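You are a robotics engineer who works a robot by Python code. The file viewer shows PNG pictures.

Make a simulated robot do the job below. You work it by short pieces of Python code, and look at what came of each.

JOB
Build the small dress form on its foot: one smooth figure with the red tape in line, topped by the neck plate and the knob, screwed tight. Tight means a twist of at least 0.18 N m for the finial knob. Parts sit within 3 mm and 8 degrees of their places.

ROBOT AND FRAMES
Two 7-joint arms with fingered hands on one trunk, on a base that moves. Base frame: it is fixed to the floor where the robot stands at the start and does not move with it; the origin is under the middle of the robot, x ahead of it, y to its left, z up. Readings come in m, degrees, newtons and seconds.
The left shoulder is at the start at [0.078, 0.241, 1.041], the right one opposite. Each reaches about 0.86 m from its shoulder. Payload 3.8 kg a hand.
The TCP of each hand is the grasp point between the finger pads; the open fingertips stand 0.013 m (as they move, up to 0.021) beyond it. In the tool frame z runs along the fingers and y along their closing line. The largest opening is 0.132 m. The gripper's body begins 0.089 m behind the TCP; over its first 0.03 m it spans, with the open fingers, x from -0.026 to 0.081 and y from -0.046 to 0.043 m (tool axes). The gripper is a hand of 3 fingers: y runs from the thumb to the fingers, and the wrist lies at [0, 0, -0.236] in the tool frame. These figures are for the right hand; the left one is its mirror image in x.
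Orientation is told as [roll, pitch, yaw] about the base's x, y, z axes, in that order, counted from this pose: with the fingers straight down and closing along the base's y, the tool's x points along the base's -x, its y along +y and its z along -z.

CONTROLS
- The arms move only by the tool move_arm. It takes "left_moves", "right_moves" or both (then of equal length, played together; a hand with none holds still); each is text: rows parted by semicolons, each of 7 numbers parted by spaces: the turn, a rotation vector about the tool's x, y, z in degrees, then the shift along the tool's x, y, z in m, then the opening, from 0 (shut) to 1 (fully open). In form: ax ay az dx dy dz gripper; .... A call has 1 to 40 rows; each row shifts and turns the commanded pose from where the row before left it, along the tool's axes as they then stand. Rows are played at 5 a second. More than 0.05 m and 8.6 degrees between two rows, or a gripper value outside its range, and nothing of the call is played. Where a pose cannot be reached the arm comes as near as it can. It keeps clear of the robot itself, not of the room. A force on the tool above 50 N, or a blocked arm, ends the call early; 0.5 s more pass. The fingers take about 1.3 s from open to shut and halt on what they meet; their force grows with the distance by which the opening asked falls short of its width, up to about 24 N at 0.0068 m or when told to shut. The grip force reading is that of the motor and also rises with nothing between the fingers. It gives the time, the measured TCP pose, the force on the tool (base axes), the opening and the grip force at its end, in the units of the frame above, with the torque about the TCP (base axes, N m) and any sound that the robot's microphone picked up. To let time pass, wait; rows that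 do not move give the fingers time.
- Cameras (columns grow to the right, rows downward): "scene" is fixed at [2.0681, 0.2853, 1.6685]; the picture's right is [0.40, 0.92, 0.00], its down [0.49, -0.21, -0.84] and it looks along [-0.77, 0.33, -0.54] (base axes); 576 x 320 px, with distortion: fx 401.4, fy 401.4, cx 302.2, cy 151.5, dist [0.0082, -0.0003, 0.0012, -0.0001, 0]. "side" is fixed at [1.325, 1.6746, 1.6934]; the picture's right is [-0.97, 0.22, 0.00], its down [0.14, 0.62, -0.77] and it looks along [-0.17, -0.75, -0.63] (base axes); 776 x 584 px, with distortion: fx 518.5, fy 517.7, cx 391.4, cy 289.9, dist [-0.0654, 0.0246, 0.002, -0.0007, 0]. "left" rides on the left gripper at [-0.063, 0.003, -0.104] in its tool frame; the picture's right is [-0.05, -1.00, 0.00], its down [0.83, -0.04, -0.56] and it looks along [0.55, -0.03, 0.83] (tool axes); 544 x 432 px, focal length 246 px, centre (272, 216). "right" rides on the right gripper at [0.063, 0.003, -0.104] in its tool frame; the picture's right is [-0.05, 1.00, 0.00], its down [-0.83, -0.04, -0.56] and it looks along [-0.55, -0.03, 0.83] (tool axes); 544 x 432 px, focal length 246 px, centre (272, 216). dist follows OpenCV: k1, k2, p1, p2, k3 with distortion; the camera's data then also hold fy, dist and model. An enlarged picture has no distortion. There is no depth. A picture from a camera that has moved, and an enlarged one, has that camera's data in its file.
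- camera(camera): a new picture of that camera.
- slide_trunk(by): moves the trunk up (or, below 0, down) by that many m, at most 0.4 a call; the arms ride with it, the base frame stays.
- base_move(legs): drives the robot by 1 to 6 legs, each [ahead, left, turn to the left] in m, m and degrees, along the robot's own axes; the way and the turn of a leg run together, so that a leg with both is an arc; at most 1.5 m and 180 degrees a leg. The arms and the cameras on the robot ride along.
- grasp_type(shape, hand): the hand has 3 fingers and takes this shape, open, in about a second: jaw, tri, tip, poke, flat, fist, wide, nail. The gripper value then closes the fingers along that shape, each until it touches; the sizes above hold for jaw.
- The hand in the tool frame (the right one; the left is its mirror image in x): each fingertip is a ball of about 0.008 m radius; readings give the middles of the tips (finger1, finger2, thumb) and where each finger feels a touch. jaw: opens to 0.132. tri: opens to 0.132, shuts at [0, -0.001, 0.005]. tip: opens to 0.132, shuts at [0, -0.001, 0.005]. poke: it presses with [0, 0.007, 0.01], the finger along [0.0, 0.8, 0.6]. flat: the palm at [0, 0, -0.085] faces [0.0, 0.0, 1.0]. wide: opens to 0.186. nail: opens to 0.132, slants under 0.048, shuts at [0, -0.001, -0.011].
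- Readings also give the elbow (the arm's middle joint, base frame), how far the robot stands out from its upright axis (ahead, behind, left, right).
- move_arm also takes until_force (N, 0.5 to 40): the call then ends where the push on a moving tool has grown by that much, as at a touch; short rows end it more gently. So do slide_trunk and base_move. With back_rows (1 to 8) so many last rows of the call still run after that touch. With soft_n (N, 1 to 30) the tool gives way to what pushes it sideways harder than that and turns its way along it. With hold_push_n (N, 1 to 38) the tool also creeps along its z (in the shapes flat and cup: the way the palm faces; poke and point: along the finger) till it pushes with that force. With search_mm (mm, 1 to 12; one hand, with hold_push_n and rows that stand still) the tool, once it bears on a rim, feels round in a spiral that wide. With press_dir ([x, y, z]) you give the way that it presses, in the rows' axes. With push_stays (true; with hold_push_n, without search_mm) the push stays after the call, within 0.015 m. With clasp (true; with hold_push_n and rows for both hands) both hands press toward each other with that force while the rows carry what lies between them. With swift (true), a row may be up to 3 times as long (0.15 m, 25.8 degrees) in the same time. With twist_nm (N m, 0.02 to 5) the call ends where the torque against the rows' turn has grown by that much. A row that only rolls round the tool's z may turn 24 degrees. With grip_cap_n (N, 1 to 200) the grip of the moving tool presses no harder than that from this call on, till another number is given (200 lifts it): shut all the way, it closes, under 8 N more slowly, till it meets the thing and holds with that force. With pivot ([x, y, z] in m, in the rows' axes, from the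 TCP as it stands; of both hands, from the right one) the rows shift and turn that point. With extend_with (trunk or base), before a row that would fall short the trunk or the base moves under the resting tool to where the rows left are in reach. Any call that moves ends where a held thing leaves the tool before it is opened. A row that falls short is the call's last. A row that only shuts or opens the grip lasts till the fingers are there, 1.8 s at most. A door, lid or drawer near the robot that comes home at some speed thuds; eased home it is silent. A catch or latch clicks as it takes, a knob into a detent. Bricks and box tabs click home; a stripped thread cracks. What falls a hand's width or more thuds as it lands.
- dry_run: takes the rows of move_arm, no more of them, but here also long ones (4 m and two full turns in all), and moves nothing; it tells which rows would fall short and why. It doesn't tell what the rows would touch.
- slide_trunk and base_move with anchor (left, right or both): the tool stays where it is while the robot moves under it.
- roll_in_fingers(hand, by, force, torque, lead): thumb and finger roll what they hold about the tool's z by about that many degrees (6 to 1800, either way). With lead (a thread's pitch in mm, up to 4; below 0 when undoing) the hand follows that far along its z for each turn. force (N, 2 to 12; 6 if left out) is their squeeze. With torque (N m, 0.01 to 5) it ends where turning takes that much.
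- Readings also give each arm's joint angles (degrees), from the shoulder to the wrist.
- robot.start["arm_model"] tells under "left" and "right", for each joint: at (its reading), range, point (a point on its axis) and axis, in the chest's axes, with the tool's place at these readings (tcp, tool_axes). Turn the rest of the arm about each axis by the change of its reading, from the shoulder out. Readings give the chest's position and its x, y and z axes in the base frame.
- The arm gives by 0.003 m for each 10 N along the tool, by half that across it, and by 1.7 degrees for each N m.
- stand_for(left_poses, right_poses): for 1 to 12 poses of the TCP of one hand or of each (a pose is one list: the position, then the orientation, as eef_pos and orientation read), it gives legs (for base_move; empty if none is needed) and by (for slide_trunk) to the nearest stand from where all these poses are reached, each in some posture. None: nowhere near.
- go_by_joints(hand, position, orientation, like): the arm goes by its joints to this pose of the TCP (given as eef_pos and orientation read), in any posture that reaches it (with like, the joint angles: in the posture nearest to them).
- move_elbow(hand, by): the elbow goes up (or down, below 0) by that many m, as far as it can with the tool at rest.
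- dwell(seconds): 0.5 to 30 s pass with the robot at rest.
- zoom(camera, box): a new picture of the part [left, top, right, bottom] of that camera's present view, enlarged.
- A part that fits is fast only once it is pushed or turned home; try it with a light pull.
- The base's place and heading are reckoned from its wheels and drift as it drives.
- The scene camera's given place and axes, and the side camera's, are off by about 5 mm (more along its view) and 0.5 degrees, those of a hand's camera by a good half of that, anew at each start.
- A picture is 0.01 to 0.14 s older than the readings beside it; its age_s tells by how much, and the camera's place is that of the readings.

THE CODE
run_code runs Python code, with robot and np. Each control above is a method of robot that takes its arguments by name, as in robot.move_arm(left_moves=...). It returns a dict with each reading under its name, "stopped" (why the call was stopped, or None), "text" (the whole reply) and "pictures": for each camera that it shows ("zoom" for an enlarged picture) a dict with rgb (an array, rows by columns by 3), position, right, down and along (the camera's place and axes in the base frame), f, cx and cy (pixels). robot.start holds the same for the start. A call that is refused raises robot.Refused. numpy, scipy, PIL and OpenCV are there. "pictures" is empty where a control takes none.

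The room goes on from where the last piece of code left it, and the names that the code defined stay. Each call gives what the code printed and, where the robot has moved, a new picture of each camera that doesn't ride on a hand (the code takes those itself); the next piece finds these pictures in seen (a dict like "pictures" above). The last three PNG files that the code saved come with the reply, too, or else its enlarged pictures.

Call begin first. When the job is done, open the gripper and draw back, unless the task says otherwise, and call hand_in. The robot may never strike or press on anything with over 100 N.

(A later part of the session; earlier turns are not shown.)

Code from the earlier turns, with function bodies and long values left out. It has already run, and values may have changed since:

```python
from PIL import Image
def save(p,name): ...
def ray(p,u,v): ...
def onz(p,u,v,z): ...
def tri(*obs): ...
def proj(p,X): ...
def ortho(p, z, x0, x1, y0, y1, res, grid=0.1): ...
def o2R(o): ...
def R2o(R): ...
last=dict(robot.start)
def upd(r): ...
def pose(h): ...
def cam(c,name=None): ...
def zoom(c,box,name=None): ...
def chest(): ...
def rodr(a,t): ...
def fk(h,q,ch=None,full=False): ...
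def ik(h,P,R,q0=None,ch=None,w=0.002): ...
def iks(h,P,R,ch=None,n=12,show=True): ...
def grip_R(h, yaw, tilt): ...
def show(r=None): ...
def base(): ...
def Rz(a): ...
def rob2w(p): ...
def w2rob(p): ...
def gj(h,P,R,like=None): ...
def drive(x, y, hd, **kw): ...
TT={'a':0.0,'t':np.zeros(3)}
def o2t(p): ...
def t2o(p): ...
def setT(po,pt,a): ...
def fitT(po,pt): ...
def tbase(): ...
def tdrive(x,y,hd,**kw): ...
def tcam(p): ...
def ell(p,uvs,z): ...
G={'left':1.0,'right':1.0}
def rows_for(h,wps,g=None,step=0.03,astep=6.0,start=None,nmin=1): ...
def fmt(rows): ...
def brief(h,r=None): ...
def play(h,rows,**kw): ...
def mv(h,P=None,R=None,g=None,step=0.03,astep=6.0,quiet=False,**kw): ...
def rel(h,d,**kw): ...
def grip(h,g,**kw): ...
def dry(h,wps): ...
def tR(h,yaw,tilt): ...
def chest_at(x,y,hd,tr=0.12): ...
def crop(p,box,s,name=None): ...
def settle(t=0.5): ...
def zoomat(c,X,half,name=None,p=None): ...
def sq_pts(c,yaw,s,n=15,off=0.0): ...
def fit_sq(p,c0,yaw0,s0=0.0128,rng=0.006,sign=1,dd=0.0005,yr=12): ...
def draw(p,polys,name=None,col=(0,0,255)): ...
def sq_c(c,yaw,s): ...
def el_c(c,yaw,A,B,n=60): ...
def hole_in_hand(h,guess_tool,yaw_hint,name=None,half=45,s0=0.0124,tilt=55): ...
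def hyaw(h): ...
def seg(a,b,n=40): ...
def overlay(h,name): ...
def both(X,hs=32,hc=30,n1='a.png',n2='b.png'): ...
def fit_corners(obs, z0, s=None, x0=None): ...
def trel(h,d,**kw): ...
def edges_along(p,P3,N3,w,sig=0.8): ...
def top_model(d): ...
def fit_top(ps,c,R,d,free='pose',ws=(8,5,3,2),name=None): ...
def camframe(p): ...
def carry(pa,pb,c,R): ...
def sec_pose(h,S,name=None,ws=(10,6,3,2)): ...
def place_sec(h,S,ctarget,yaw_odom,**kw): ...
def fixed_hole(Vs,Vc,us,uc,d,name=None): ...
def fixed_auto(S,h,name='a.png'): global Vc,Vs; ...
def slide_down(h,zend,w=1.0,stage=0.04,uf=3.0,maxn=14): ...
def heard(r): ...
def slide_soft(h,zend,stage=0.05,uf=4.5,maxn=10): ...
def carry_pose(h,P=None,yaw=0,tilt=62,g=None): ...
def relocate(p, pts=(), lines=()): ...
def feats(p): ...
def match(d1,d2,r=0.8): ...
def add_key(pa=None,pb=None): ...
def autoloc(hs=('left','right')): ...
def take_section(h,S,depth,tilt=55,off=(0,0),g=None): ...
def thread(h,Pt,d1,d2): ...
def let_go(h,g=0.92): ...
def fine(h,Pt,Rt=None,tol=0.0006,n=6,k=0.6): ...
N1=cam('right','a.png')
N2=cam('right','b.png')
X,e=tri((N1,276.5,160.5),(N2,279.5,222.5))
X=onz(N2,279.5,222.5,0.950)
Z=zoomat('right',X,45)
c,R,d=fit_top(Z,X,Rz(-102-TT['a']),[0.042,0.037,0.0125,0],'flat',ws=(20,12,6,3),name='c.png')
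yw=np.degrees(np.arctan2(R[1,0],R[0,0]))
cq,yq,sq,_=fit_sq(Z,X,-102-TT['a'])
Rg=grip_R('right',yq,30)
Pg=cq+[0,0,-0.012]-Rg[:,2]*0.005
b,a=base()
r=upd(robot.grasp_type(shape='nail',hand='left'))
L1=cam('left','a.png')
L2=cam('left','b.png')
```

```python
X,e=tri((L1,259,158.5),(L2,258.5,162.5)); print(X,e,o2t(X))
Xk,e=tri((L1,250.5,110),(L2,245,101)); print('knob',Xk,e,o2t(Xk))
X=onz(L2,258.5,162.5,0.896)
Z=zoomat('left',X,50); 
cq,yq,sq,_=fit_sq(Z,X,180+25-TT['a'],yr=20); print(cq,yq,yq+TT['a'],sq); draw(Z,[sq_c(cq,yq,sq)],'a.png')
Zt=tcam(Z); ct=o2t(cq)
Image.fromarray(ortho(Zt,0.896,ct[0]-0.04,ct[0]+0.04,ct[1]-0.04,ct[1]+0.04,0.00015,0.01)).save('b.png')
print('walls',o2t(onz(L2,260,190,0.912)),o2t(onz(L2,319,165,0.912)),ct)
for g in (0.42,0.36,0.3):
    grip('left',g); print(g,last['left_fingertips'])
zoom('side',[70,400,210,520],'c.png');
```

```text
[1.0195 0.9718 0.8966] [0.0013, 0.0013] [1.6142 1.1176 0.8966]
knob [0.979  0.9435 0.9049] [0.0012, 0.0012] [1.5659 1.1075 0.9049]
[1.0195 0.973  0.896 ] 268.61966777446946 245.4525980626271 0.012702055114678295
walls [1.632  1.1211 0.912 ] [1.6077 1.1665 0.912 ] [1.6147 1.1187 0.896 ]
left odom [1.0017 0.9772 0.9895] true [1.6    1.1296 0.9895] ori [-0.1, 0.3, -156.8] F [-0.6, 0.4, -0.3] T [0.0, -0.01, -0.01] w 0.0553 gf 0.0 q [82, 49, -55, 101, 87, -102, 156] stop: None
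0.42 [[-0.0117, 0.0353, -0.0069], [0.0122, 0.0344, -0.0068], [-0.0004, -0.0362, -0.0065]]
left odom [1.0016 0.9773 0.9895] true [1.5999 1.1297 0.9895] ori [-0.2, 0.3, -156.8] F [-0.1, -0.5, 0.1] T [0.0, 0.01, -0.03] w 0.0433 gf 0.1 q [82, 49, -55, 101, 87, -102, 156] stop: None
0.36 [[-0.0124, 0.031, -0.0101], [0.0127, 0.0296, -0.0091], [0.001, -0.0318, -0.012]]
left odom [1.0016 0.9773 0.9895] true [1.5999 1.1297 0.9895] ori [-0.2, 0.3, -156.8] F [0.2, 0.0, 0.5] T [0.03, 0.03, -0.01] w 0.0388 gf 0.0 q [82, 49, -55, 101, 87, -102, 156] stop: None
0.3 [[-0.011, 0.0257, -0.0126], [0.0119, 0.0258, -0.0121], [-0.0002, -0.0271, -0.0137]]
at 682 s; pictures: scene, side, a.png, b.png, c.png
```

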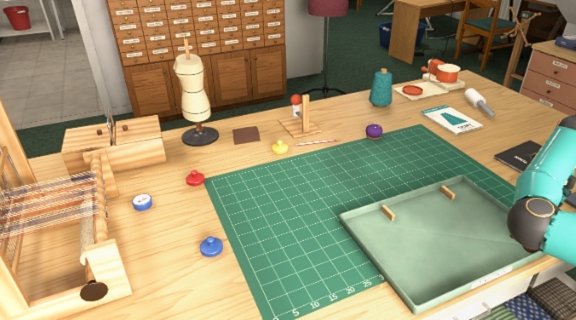

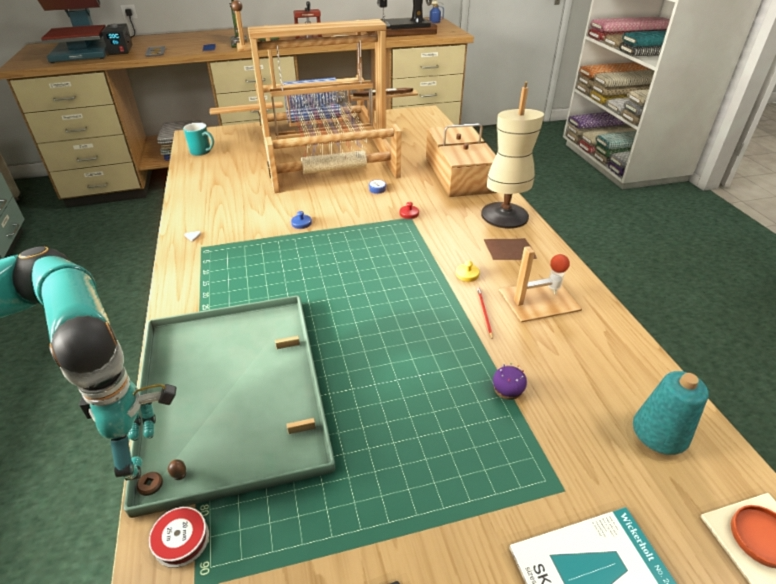

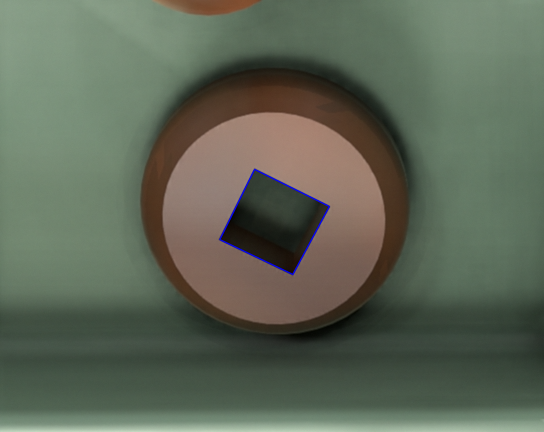

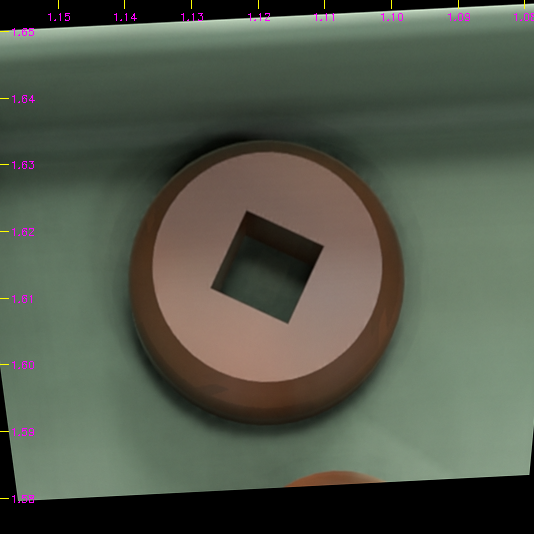

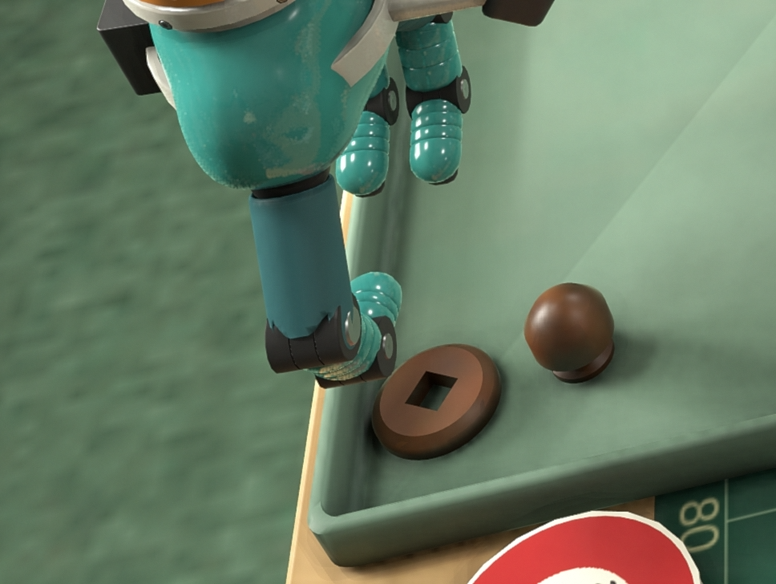

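```python
plate=dict(c=cq.copy(),yaw=yq)
r=upd(robot.grasp_type(shape='jaw',hand='left')); G['left']=1.0
grip('left',0.0,grip_cap_n=5); print(last['left_fingertips'])
Rg=tR('left',182,0)
Pp=cq+Rz(-TT['a'])@np.array([-0.003,0,0])
mv('left',Pp+[0,0,0.04],Rg,step=0.015); settle(0.8)
cam('left','a.png')
r=mv('left',Pp+[0,0,0.008],Rg,step=0.003,until_force=2.0); settle(0.6); brief('left')
cam('left','b.png'); zoom('side',[70,400,210,520],'c.png');
```

```text
left odom [1.0016 0.9773 0.9895] true [1.5999 1.1297 0.9895] ori [-0.2, 0.3, -156.8] F [-0.3, -0.1, -0.4] T [-0.02, 0.02, 0.02] w 0.0003 gf 5.3 q [82, 49, -55, 101, 87, -102, 156] stop: None
[[-0.0122, 0.0034, 0.0055], [0.0116, 0.0037, 0.0052], [0.0, -0.0074, 0.0046]]
left odom [1.0173 0.9703 0.9355] true [1.6116 1.1171 0.9355] ori [0.4, 0.0, -154.9] F [-0.3, 0.2, 0.7] T [-0.01, 0.01, 0.06] w 0.0003 gf 5.4 q [77, 51, -58, 105, 83, -97, 159] stop: None
left odom [1.0168 0.9733 0.9096] true [1.6123 1.12   0.9096] ori [-0.3, -0.2, -155.0] F [-0.9, -0.4, -0.3] T [0.0, -0.04, 0.0] w 0.0003 gf 4.9 q [74, 50, -59, 104, 80, -94, 158] stop: stopped in row 12 (left hand): the force on the tool changed by as much as was asked; the commanded pose now lies on the row's line, as far along as the tool got
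   MISS [0.0001 0.0015 0.0056] 0.4
left odom [1.0168 0.9732 0.9096] true [1.6123 1.1199 0.9096] ori [-0.3, -0.2, -154.9] F [0.7, 0.3, -0.1] T [0.02, 0.03, 0.01] w 0.0003 gf 5.2 q [74, 50, -60, 104, 80, -94, 158] stop: None
at 693 s; pictures: scene, side, a.png, b.png, c.png
```

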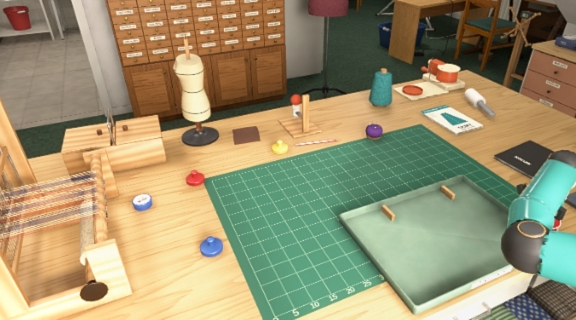

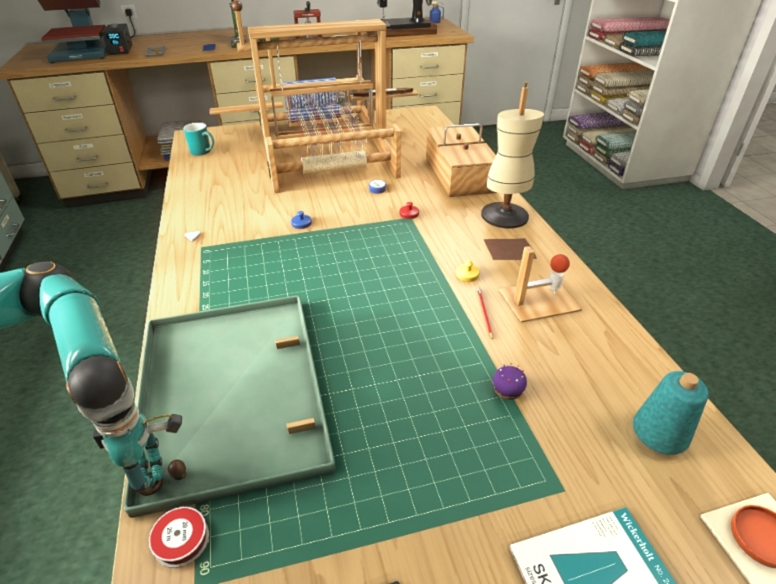

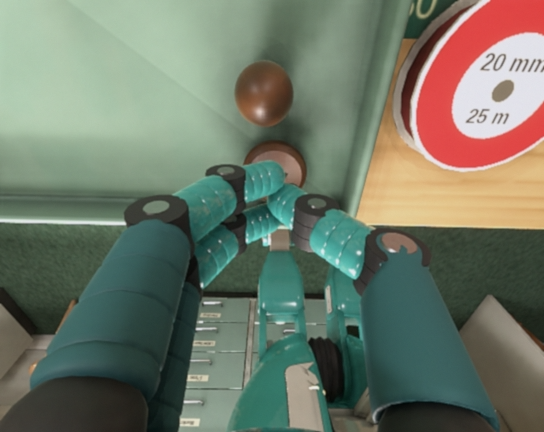

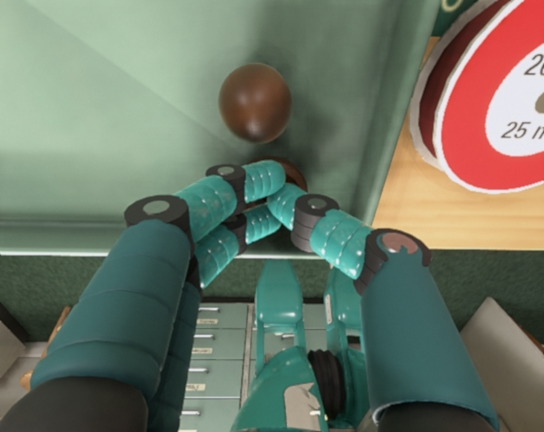

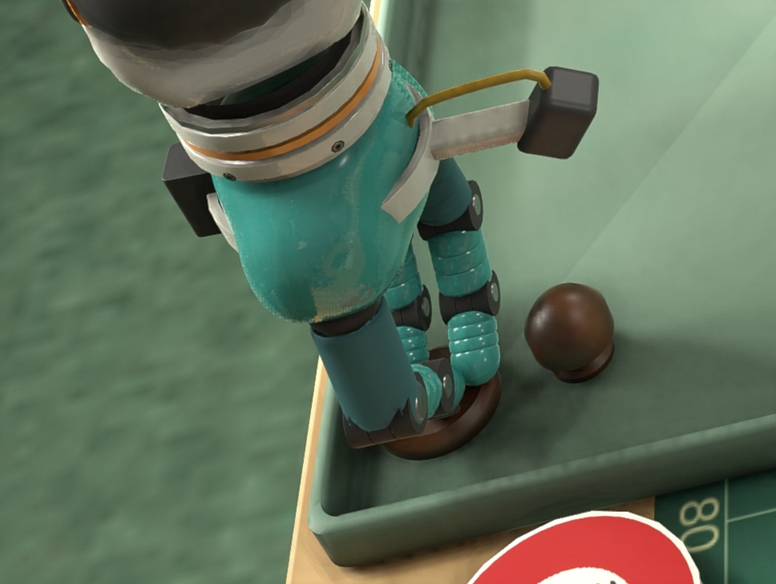

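```python
P,R=pose('left'); Ra=Rz(-TT['a'])
rows=[[0,0,0,0,0,0,0]]*4+rows_for('left',[(P+Ra@[-0.002,-0.05,0],R),(P+Ra@[-0.025,-0.11,0],R)],step=0.005)+[[0,0,0,0,0,0,0]]*2
r=upd(robot.move_arm(left_moves=fmt(rows),hold_push_n=3)); brief('left',r); print(heard(r))
rel('left',[0,0,0.06],step=0.01); settle(0.8)
r=upd(robot.grasp_type(shape='nail',hand='left')); G['left']=1.0; settle(0.5)
L3=cam('left','a.png'); zoom('side',[70,370,250,520],'b.png');
```

```text
left odom [1.0361 0.8616 0.8999] true [1.5861 1.0097 0.8999] ori [-0.4, -0.3, -154.9] F [0.1, 0.6, 3.3] T [0.04, 0.02, 0.01] w 0.0003 gf 5.2 q [68, 62, -56, 100, 82, -91, 141] stop: None
[]
left odom [1.0369 0.8634 0.9591] true [1.5876 1.0111 0.9591] ori [-0.4, -0.3, -154.9] F [-0.8, -0.7, -0.6] T [-0.02, 0.01, -0.02] w 0.0003 gf 5.0 q [73, 64, -53, 101, 86, -97, 142] stop: None
at 703 s; pictures: scene, side, a.png, b.png
```

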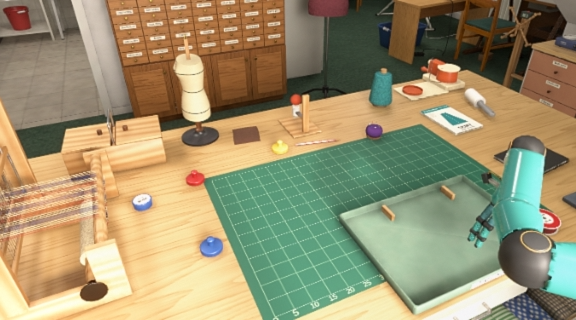

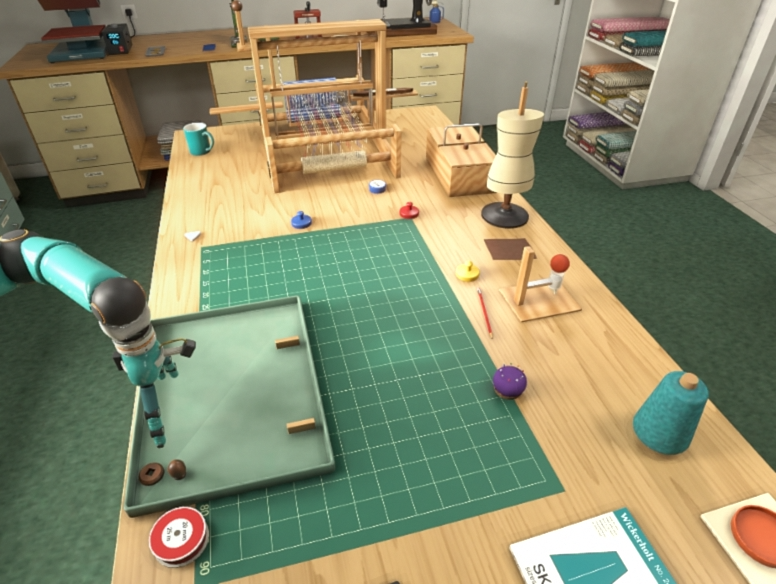

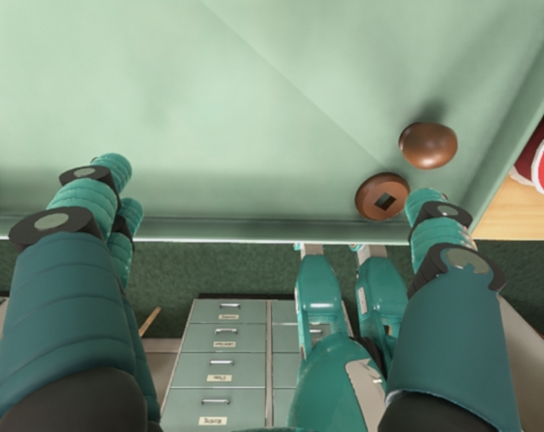

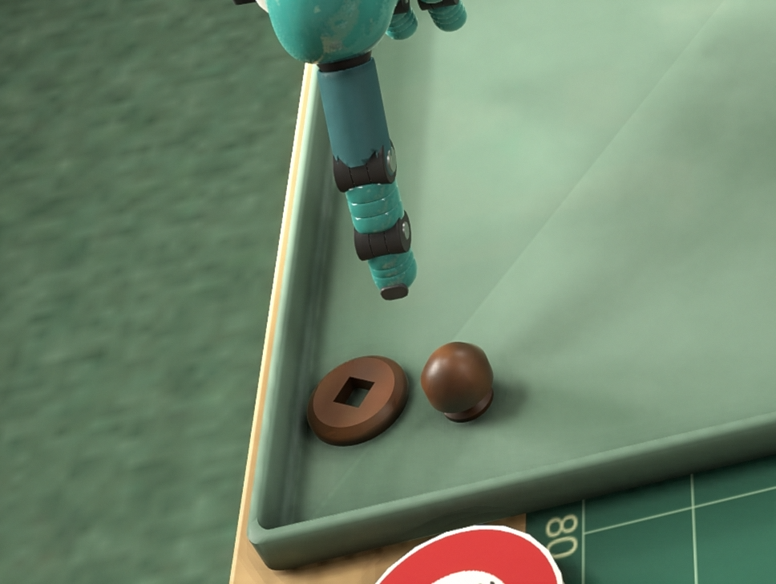

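```python
def find_plate(h,guess,yaw0,name='a.png',z=0.896):
    Z=zoomat(h,guess,50)
    cq,yq,sq,_=fit_sq(Z,np.r_[guess[:2],z],yaw0,yr=15); print('plate',cq,o2t(cq),'yaw',yq,sq); draw(Z,[sq_c(cq,yq,sq)],name); return cq,yq
r=upd(robot.grasp_type(shape='jaw',hand='left')); G['left']=1.0
g0=onz(L3,385,201,0.896)
mv('left',g0+[0,0,0.07],tR('left',182,0),g=0.42,step=0.015); grip('left',0.42); settle(0.5)
cq,yq=find_plate('left',g0,plate['yaw'])
print(last['left_fingertips'])
Rg=tR('left',176,0); Pp=cq+Ra@[-0.001,-0.002,0]
mv('left',Pp+[0,0,0.035],Rg,step=0.01); settle(0.7); fine('left',Pp+[0,0,0.035],n=2,tol=0.001)
cam('left','b.png'); zoom('side',[70,400,210,520],'c.png');
```

```text
left odom [1.0239 0.9565 0.9655] true [1.6123 1.1018 0.9655] ori [0.4, -0.1, -155.0] F [0.2, 0.1, -0.7] T [0.02, 0.0, -0.01] w 0.0569 gf 0.8 q [78, 53, -55, 106, 86, -100, 157] stop: None
left odom [1.0239 0.9562 0.9655] true [1.6121 1.1015 0.9655] ori [0.4, -0.1, -155.0] F [-0.1, -0.3, -0.6] T [0.01, 0.0, 0.01] w 0.0558 gf 0.1 q [78, 53, -55, 106, 86, -100, 157] stop: None
plate [1.0254 0.9562 0.896 ] [1.6135 1.1009 0.896 ] yaw 268.4544712627645 0.01270679613426594
[[-0.0119, 0.0349, 0.0049], [0.0121, 0.0347, 0.0051], [0.0, -0.0366, 0.0038]]
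left odom [1.0253 0.9537 0.9307] true [1.6124 1.0987 0.9307] ori [-0.1, 0.3, -160.7] F [-0.2, 0.3, -0.3] T [0.01, -0.03, -0.05] w 0.0558 gf 0.1 q [75, 53, -58, 106, 83, -96, 151] stop: None
   e [-0.0001  0.0004  0.    ]
fine err [ 0.0001 -0.0004  0.    ]
at 709 s; pictures: scene, side, a.png, b.png, c.png
```

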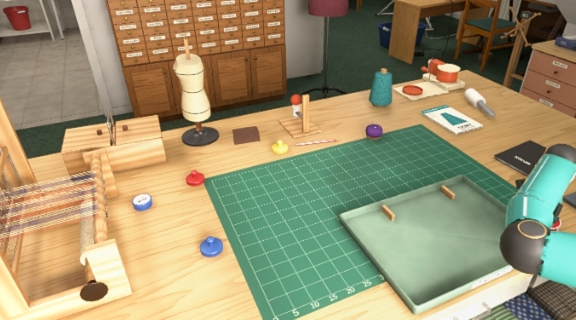

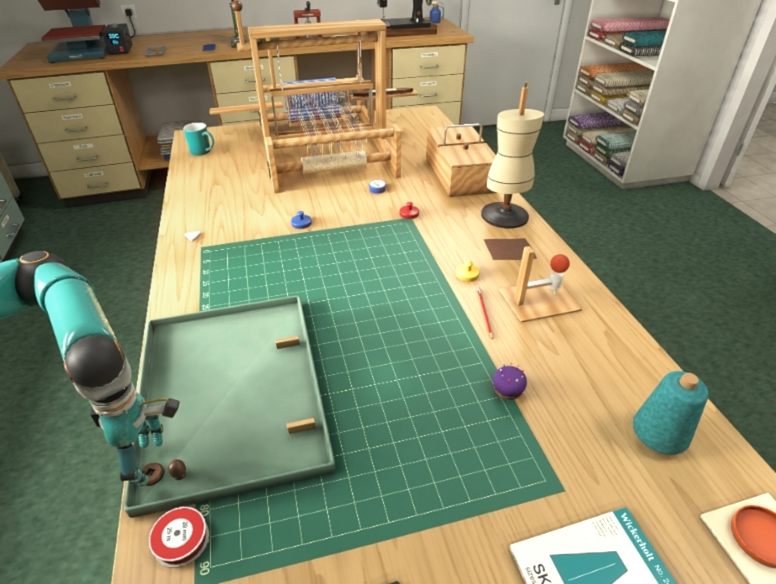

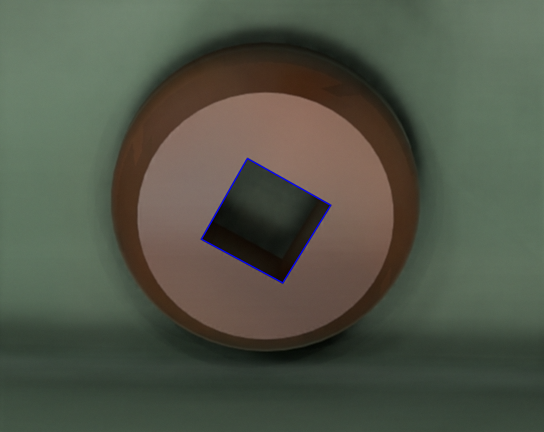

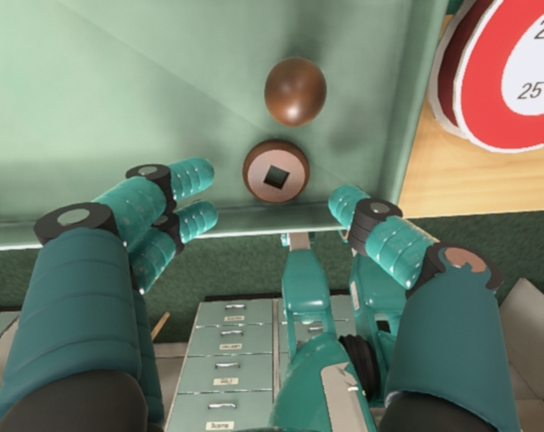

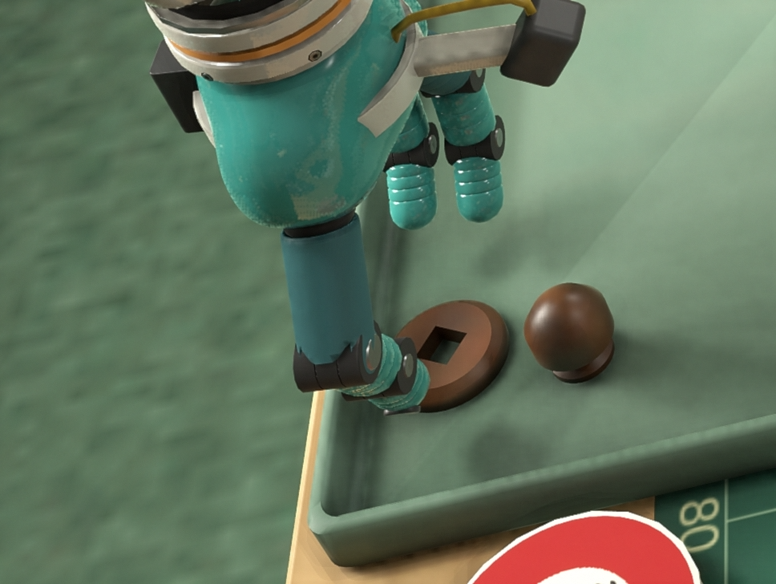

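```python
r=mv('left',np.r_[Pp[:2],0.8995],Rg,step=0.003,until_force=1.5); r=settle(0.7); brief('left'); print(r['left_mean force'])
if pose('left')[0][2]<0.903:
    r=grip('left',0.0,grip_cap_n=4); r=settle(0.7); print(r.get('left_touch'),last['left_fingertips'],r['left_mean force'])
cam('left','b.png'); zoom('side',[70,400,210,520],'c.png');
```

```text
left odom [1.0237 0.954  0.9006] true [1.6111 1.0996 0.9006] ori [0.0, 0.2, -160.6] F [0.0, -0.9, 1.7] T [-0.02, 0.0, -0.01] w 0.0558 gf 0.1 q [72, 52, -59, 105, 80, -94, 150] stop: stopped in row 11 (left hand): the force on the tool changed by as much as was asked; the commanded pose now lies on the row's line, as far along as the tool got
left odom [1.0237 0.954  0.9007] true [1.6111 1.0996 0.9007] ori [-0.1, 0.2, -160.6] F [-1.0, -0.4, 1.4] T [-0.03, 0.04, -0.01] w 0.0558 gf 0.1 q [72, 52, -59, 105, 80, -94, 150] stop: None
[0.09, 0.25, 0.5]
left odom [1.0237 0.9538 0.901 ] true [1.611  1.0994 0.901 ] ori [-0.1, 0.2, -160.6] F [-0.3, -1.2, 2.2] T [0.0, -0.01, 0.01] w 0.0311 gf 3.1 q [72, 52, -59, 105, 80, -94, 150] stop: None
[[-0.0075, 0.0149, 0.0097], [0.0099, 0.019, 0.0102], [0.0018, -0.019, 0.0091]] [[-0.0122, 0.0185, 0.004], [0.0118, 0.0238, 0.0048], [-0.0003, -0.0235, 0.003]] [-0.1, 0.24, 2.03]
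at 715 s; pictures: scene, side, b.png, c.png
```

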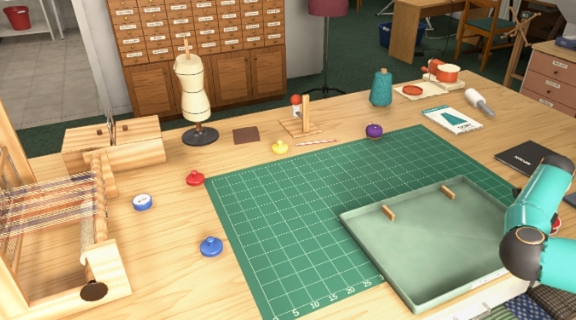

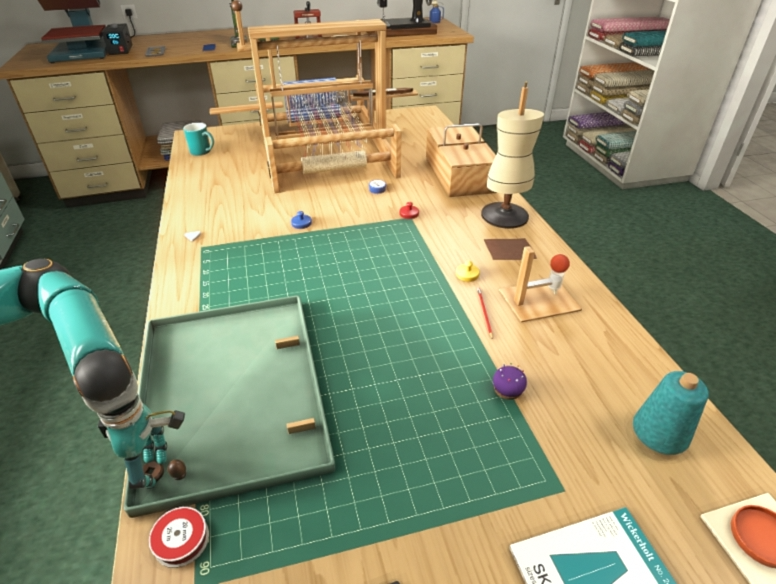

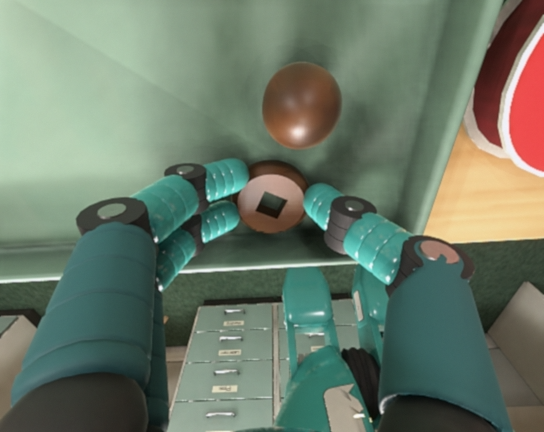

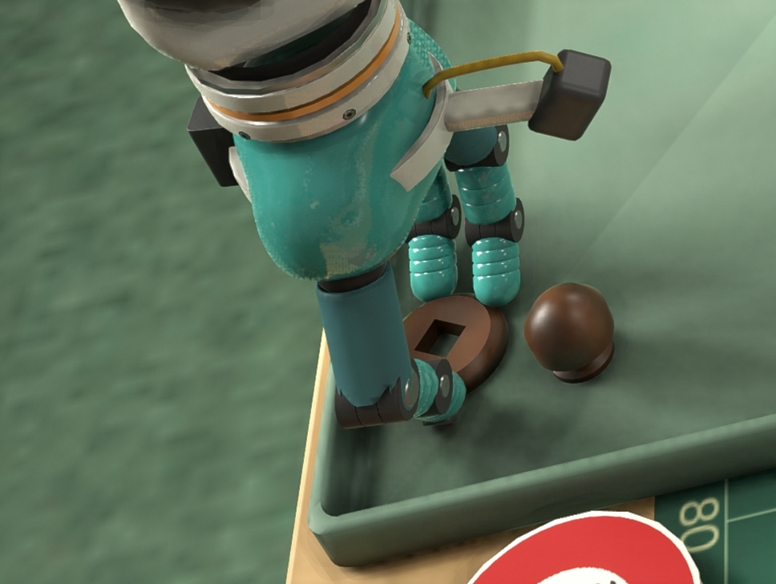

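```python
P,R=pose('left')
rows=rows_for('left',[(P+Ra@[0.0,-0.04,0.0003],R),(P+Ra@[-0.03,-0.10,0.0003],R)],step=0.005)
r=play('left',rows,until_force=5); brief('left',r); print(heard(r))
cam('left','a.png')
grip('left',0.45)
rel('left',[0,0,0.045],step=0.01); settle(0.8)
L4=cam('left','b.png'); zoom('side',[70,370,250,520],'c.png');
```

```text
left odom [1.0355 0.8516 0.9032] true [1.5816 1.0008 0.9032] ori [-0.2, 0.2, -160.6] F [0.0, 0.9, 4.6] T [0.05, 0.0, 0.0] w 0.0275 gf 4.3 q [68, 62, -56, 98, 82, -91, 134] stop: None
[]
left odom [1.0342 0.8516 0.9035] true [1.5805 1.0013 0.9035] ori [-0.1, 0.2, -160.6] F [0.0, 0.5, -0.5] T [-0.02, 0.04, 0.0] w 0.0588 gf 0.0 q [69, 62, -56, 98, 82, -92, 134] stop: None
left odom [1.0344 0.8498 0.9457] true [1.5799 0.9996 0.9457] ori [-0.1, 0.2, -160.6] F [-0.8, -0.2, -0.2] T [-0.01, 0.03, -0.03] w 0.0587 gf 0.1 q [72, 63, -53, 98, 85, -96, 134] stop: None
   MISS [ 0.0002 -0.0018 -0.0028] 0.0
at 724 s; pictures: scene, side, a.png, b.png, c.png
```

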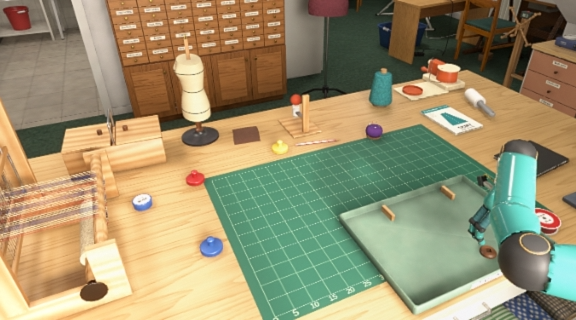

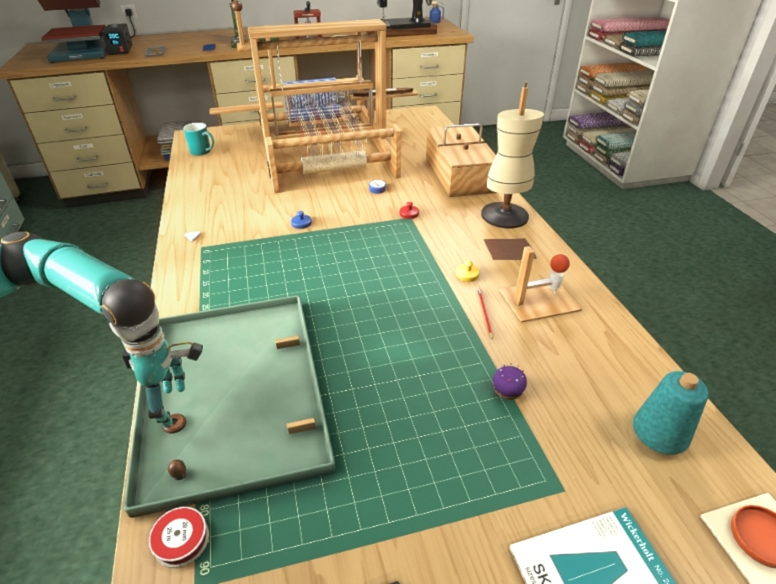

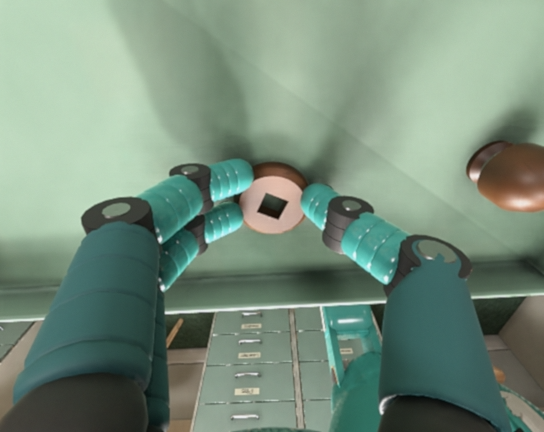

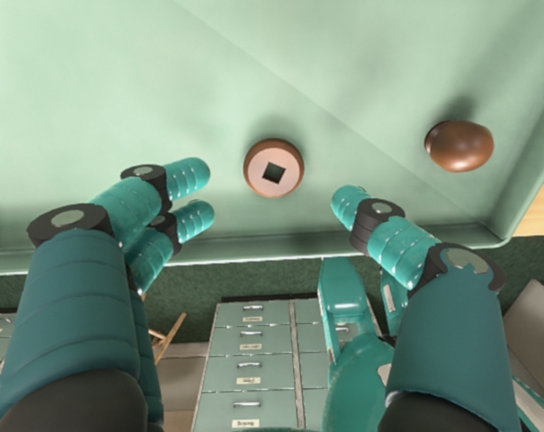

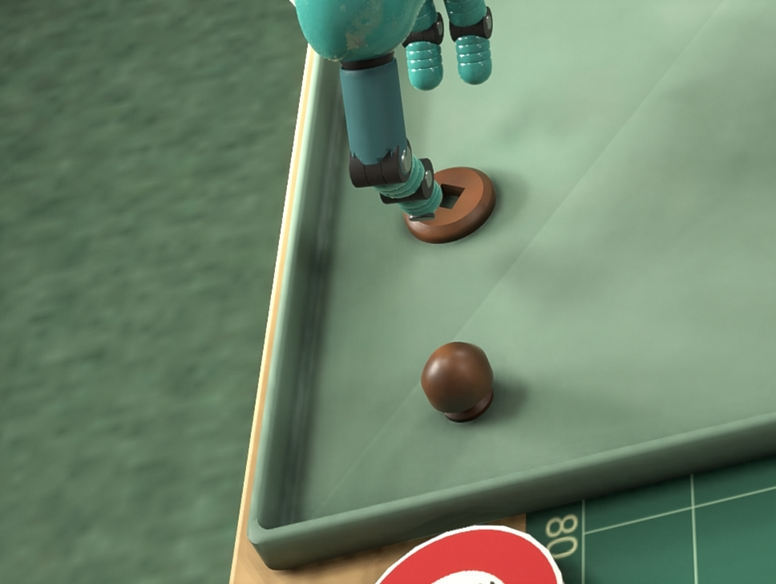

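```python
cq,yq=find_plate('left',onz(L4,274,173,0.896),268.5)
r=upd(robot.grasp_type(shape='nail',hand='left')); G['left']=1.0
grip('left',0.39); settle(0.5); print(last['left_fingertips'],last['left_grip_width'])
ft=np.array(last['left_fingertips']); zb=ft[:,2].max()+0.009
Pp=cq+Rg[:,1]*(-0.001); Pp[2]=0.887+zb+0.012
mv('left',Pp,Rg,step=0.008,until_force=2); settle(0.7); fine('left',Pp,n=2,tol=0.001)
cam('left','b.png'); zoom('side',[110,370,230,460],'c.png');
```

```text
plate [1.038  0.8537 0.896 ] [1.5848 1.0017 0.896 ] yaw 268.7420617606216 0.012627525125212221
left odom [1.0342 0.8498 0.9455] true [1.5797 0.9996 0.9455] ori [-0.1, 0.2, -160.6] F [0.7, -0.8, 0.5] T [-0.01, 0.0, -0.03] w 0.0516 gf 0.0 q [72, 63, -53, 98, 85, -96, 134] stop: None
[[-0.011, 0.034, -0.0081], [0.0119, 0.0339, -0.0076], [-0.0005, -0.0345, -0.0084]] 0.0516
left odom [1.0379 0.856  0.9007] true [1.5856 1.0039 0.9007] ori [-0.1, -0.2, -161.0] F [0.7, 0.8, -0.1] T [-0.03, -0.03, 0.02] w 0.0516 gf 0.1 q [68, 62, -55, 100, 81, -91, 134] stop: None
   e [-0.0002 -0.0014 -0.0006]
   e [-0.0008 -0.0009 -0.0025]
fine err [ 0.0004 -0.0022 -0.0004]
at 733 s; pictures: scene, side, a.png, b.png, c.png
```

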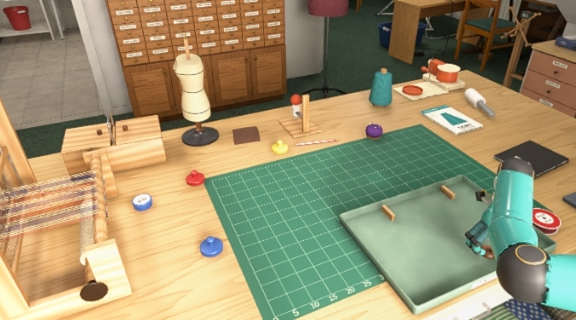

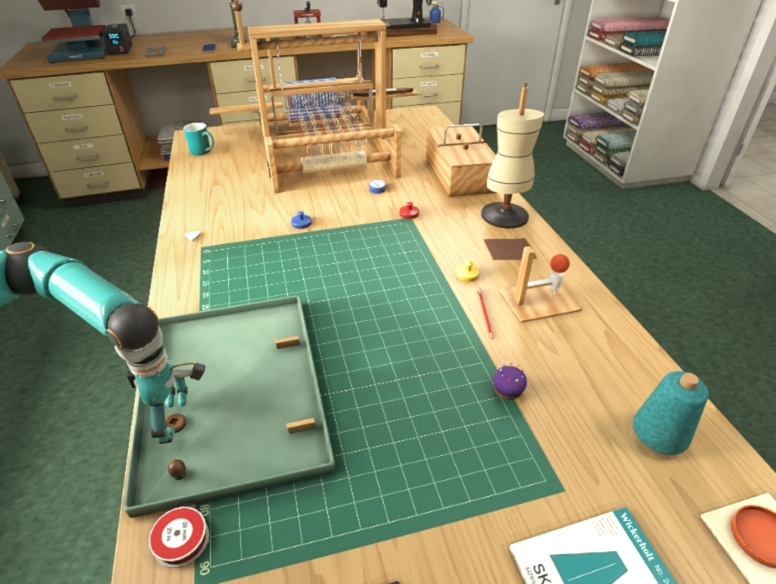

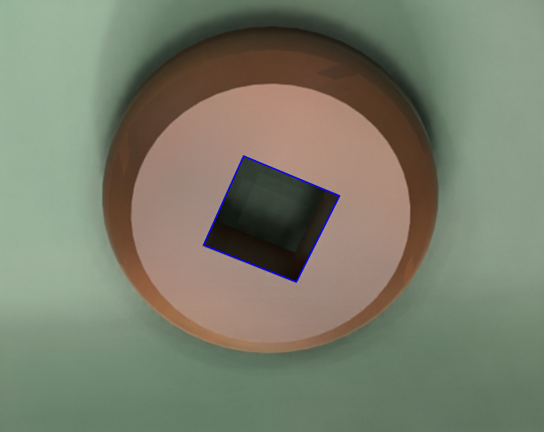

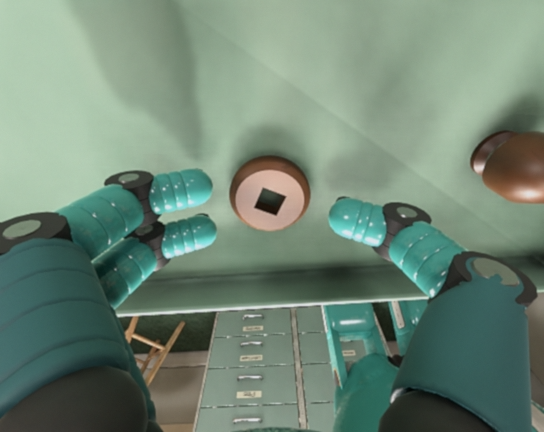

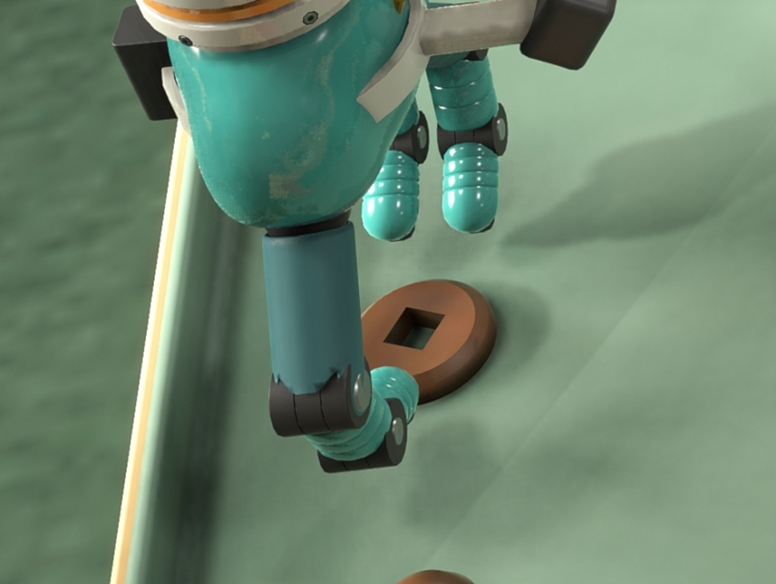

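```python
r=mv('left',np.r_[Pp[:2]+[-0.0002,0.0005],0.883],Rg,step=0.003,until_force=2.5); print(last['left_fingertips'])
r=upd(robot.move_arm(left_moves=fmt([[0,0,0,0,0,0,0.39]]*3),hold_push_n=3)); brief('left',r)
r=upd(robot.move_arm(left_moves=fmt([[0,0,0,0,0,0,0.0]]*8),hold_push_n=3,grip_cap_n=5)); G['left']=0.0; brief('left',r); print(r.get('left_touch'),last['left_fingertips'])
cam('left','a.png')
r=rel('left',[0,0,0.024],step=0.008); r=settle(0.8); brief('left'); print(r.get('left_touch'),last['left_fingertips'])
zoom('left',[172,130,372,290],'b.png'); zoom('side',[110,370,230,460],'c.png');
```

```text
left odom [1.0365 0.857  0.8851] true [1.5847 1.0054 0.8851] ori [0.5, 0.2, -161.1] F [1.4, 0.4, 0.7] T [0.02, -0.03, 0.02] w 0.0511 gf 0.1 q [67, 61, -56, 99, 80, -91, 134] stop: stopped in row 6 (left hand): the force on the tool changed by as much as was asked; the commanded pose now lies on the row's line, as far along as the tool got
[[-0.011, 0.034, -0.0081], [0.0119, 0.0339, -0.0076], [-0.0001, -0.0344, -0.0097]]
left odom [1.0364 0.857  0.8849] true [1.5846 1.0054 0.8849] ori [0.5, 0.1, -161.1] F [0.6, 0.8, 4.5] T [0.01, 0.04, -0.04] w 0.0511 gf 0.0 q [67, 61, -56, 99, 80, -91, 134] stop: None
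left odom [1.0369 0.8559 0.8842] true [1.5846 1.0042 0.8842] ori [0.4, 0.2, -161.1] F [0.5, -0.6, 2.4] T [0.02, -0.02, 0.0] w 0.0333 gf 4.8 q [67, 61, -56, 99, 79, -91, 134] stop: None
[[-0.0068, 0.0187, -0.0041], [0.0074, 0.02, -0.0043], [0.0011, -0.0212, -0.006]] [[-0.0117, 0.0235, -0.0111], [0.0118, 0.0239, -0.0113], [0.0002, -0.0271, -0.0124]]
left odom [1.038  0.8575 0.9055] true [1.5863 1.0052 0.9055] ori [0.5, 0.1, -161.1] F [0.3, -0.8, 0.3] T [0.0, -0.01, 0.0] w 0.0327 gf 4.6 q [68, 62, -55, 100, 81, -93, 135] stop: None
   MISS [ 0.0011  0.0016 -0.0027] 0.1
left odom [1.0378 0.8574 0.9056] true [1.586  1.0052 0.9056] ori [0.5, 0.2, -161.1] F [-0.2, -0.4, 0.0] T [0.02, -0.01, 0.04] w 0.0327 gf 5.1 q [68, 62, -55, 100, 81, -93, 135] stop: None
[[-0.0072, 0.0182, -0.0045], [0.0074, 0.0193, -0.0046], [0.0012, -0.0213, -0.0052]] [[-0.0117, 0.0235, -0.0111], [0.0118, 0.0239, -0.0113], [0.0002, -0.0271, -0.0124]]
at 740 s; pictures: scene, side, a.png, b.png, c.png
```

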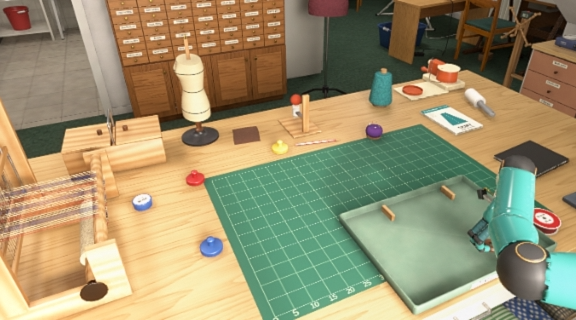

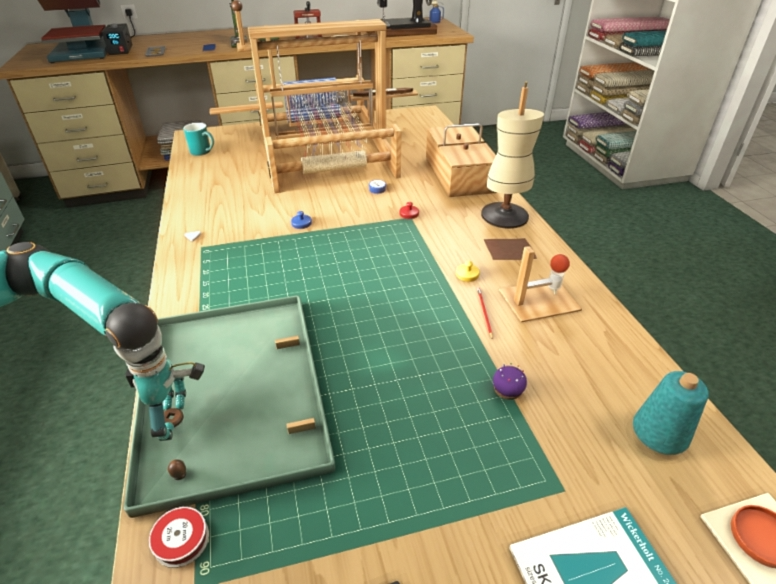

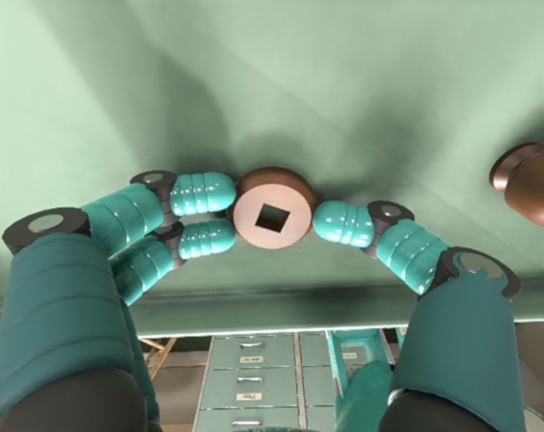

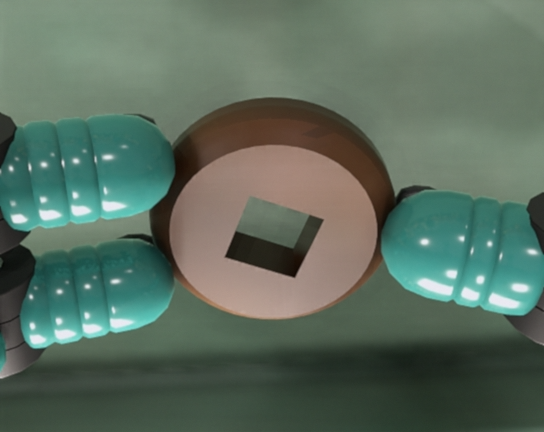

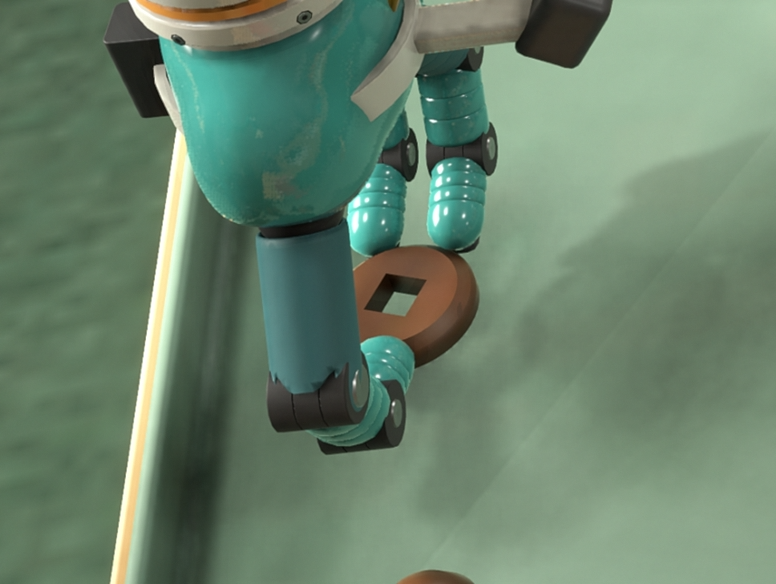

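```python
def plate_in_hand(name=None):
    Z=zoom('left',[212,160,332,255]); P,R=pose('left')
    global PLT
    c,Rr,d=fit_top(Z,P+R@PLT[0],R@PLT[1],[0.0345,0.0345,0.0126,0],'pose',ws=(14,8,4,2),name=name)
    PLT=(R.T@(c-P),R.T@Rr); print('in hand',PLT[0],'normal',PLT[1][:,2],'w',last['left_grip_width']); return c,Rr
P,R=pose('left'); Zp=zoom('left',[212,160,332,255]); X=onz(Zp,*proj(Zp,P+[0,0,0.011])[0],P[2]+0.011)
cq,yq,sq,_=fit_sq(Zp,X,268.5,yr=10); print(cq-P,yq,sq)
PLT=(R.T@(cq-P),R.T@Rz(yq))
plate_in_hand('a.png')
rel('left',[0,0,0.025],quiet=True)
for k in range(2):
    trel('left',[-0.06,-0.03,0],quiet=True,step=0.03); trel('left',[0.06,0.03,0],quiet=True,step=0.03)
settle(0.5); plate_in_hand()
for k in range(2):
    upd(robot.base_move(legs=[[0,0.15,0],[0,-0.15,0]]))
settle(0.5); plate_in_hand('b.png'); brief('left')
```

```text
[-0.0016 -0.0005  0.011 ] 271.5719290217753 0.013013683261638731
fit: inliers 114/152 med 0.18
in hand [-0.0026  0.0001 -0.0124] normal [-0.0012 -0.0093 -1.    ] w 0.0327
   MISS [-0.0004 -0.0026 -0.0021] 0.2
fit: inliers 101/152 med 0.35
in hand [-0.002  -0.0013 -0.0111] normal [-0.0196 -0.0047 -0.9998] w 0.0327
fit: inliers 99/152 med 0.38
in hand [-0.0014 -0.0012 -0.0119] normal [-0.0176 -0.005  -0.9998] w 0.0327
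left odom [1.0403 0.8539 0.9303] true [1.587  1.001  0.9303] ori [0.5, 0.2, -160.7] F [-0.2, -0.5, -0.4] T [0.03, 0.0, -0.03] w 0.0327 gf 5.2 q [70, 63, -54, 100, 84, -95, 135] stop: None
at 753 s; pictures: scene, side, a.png, b.png
```

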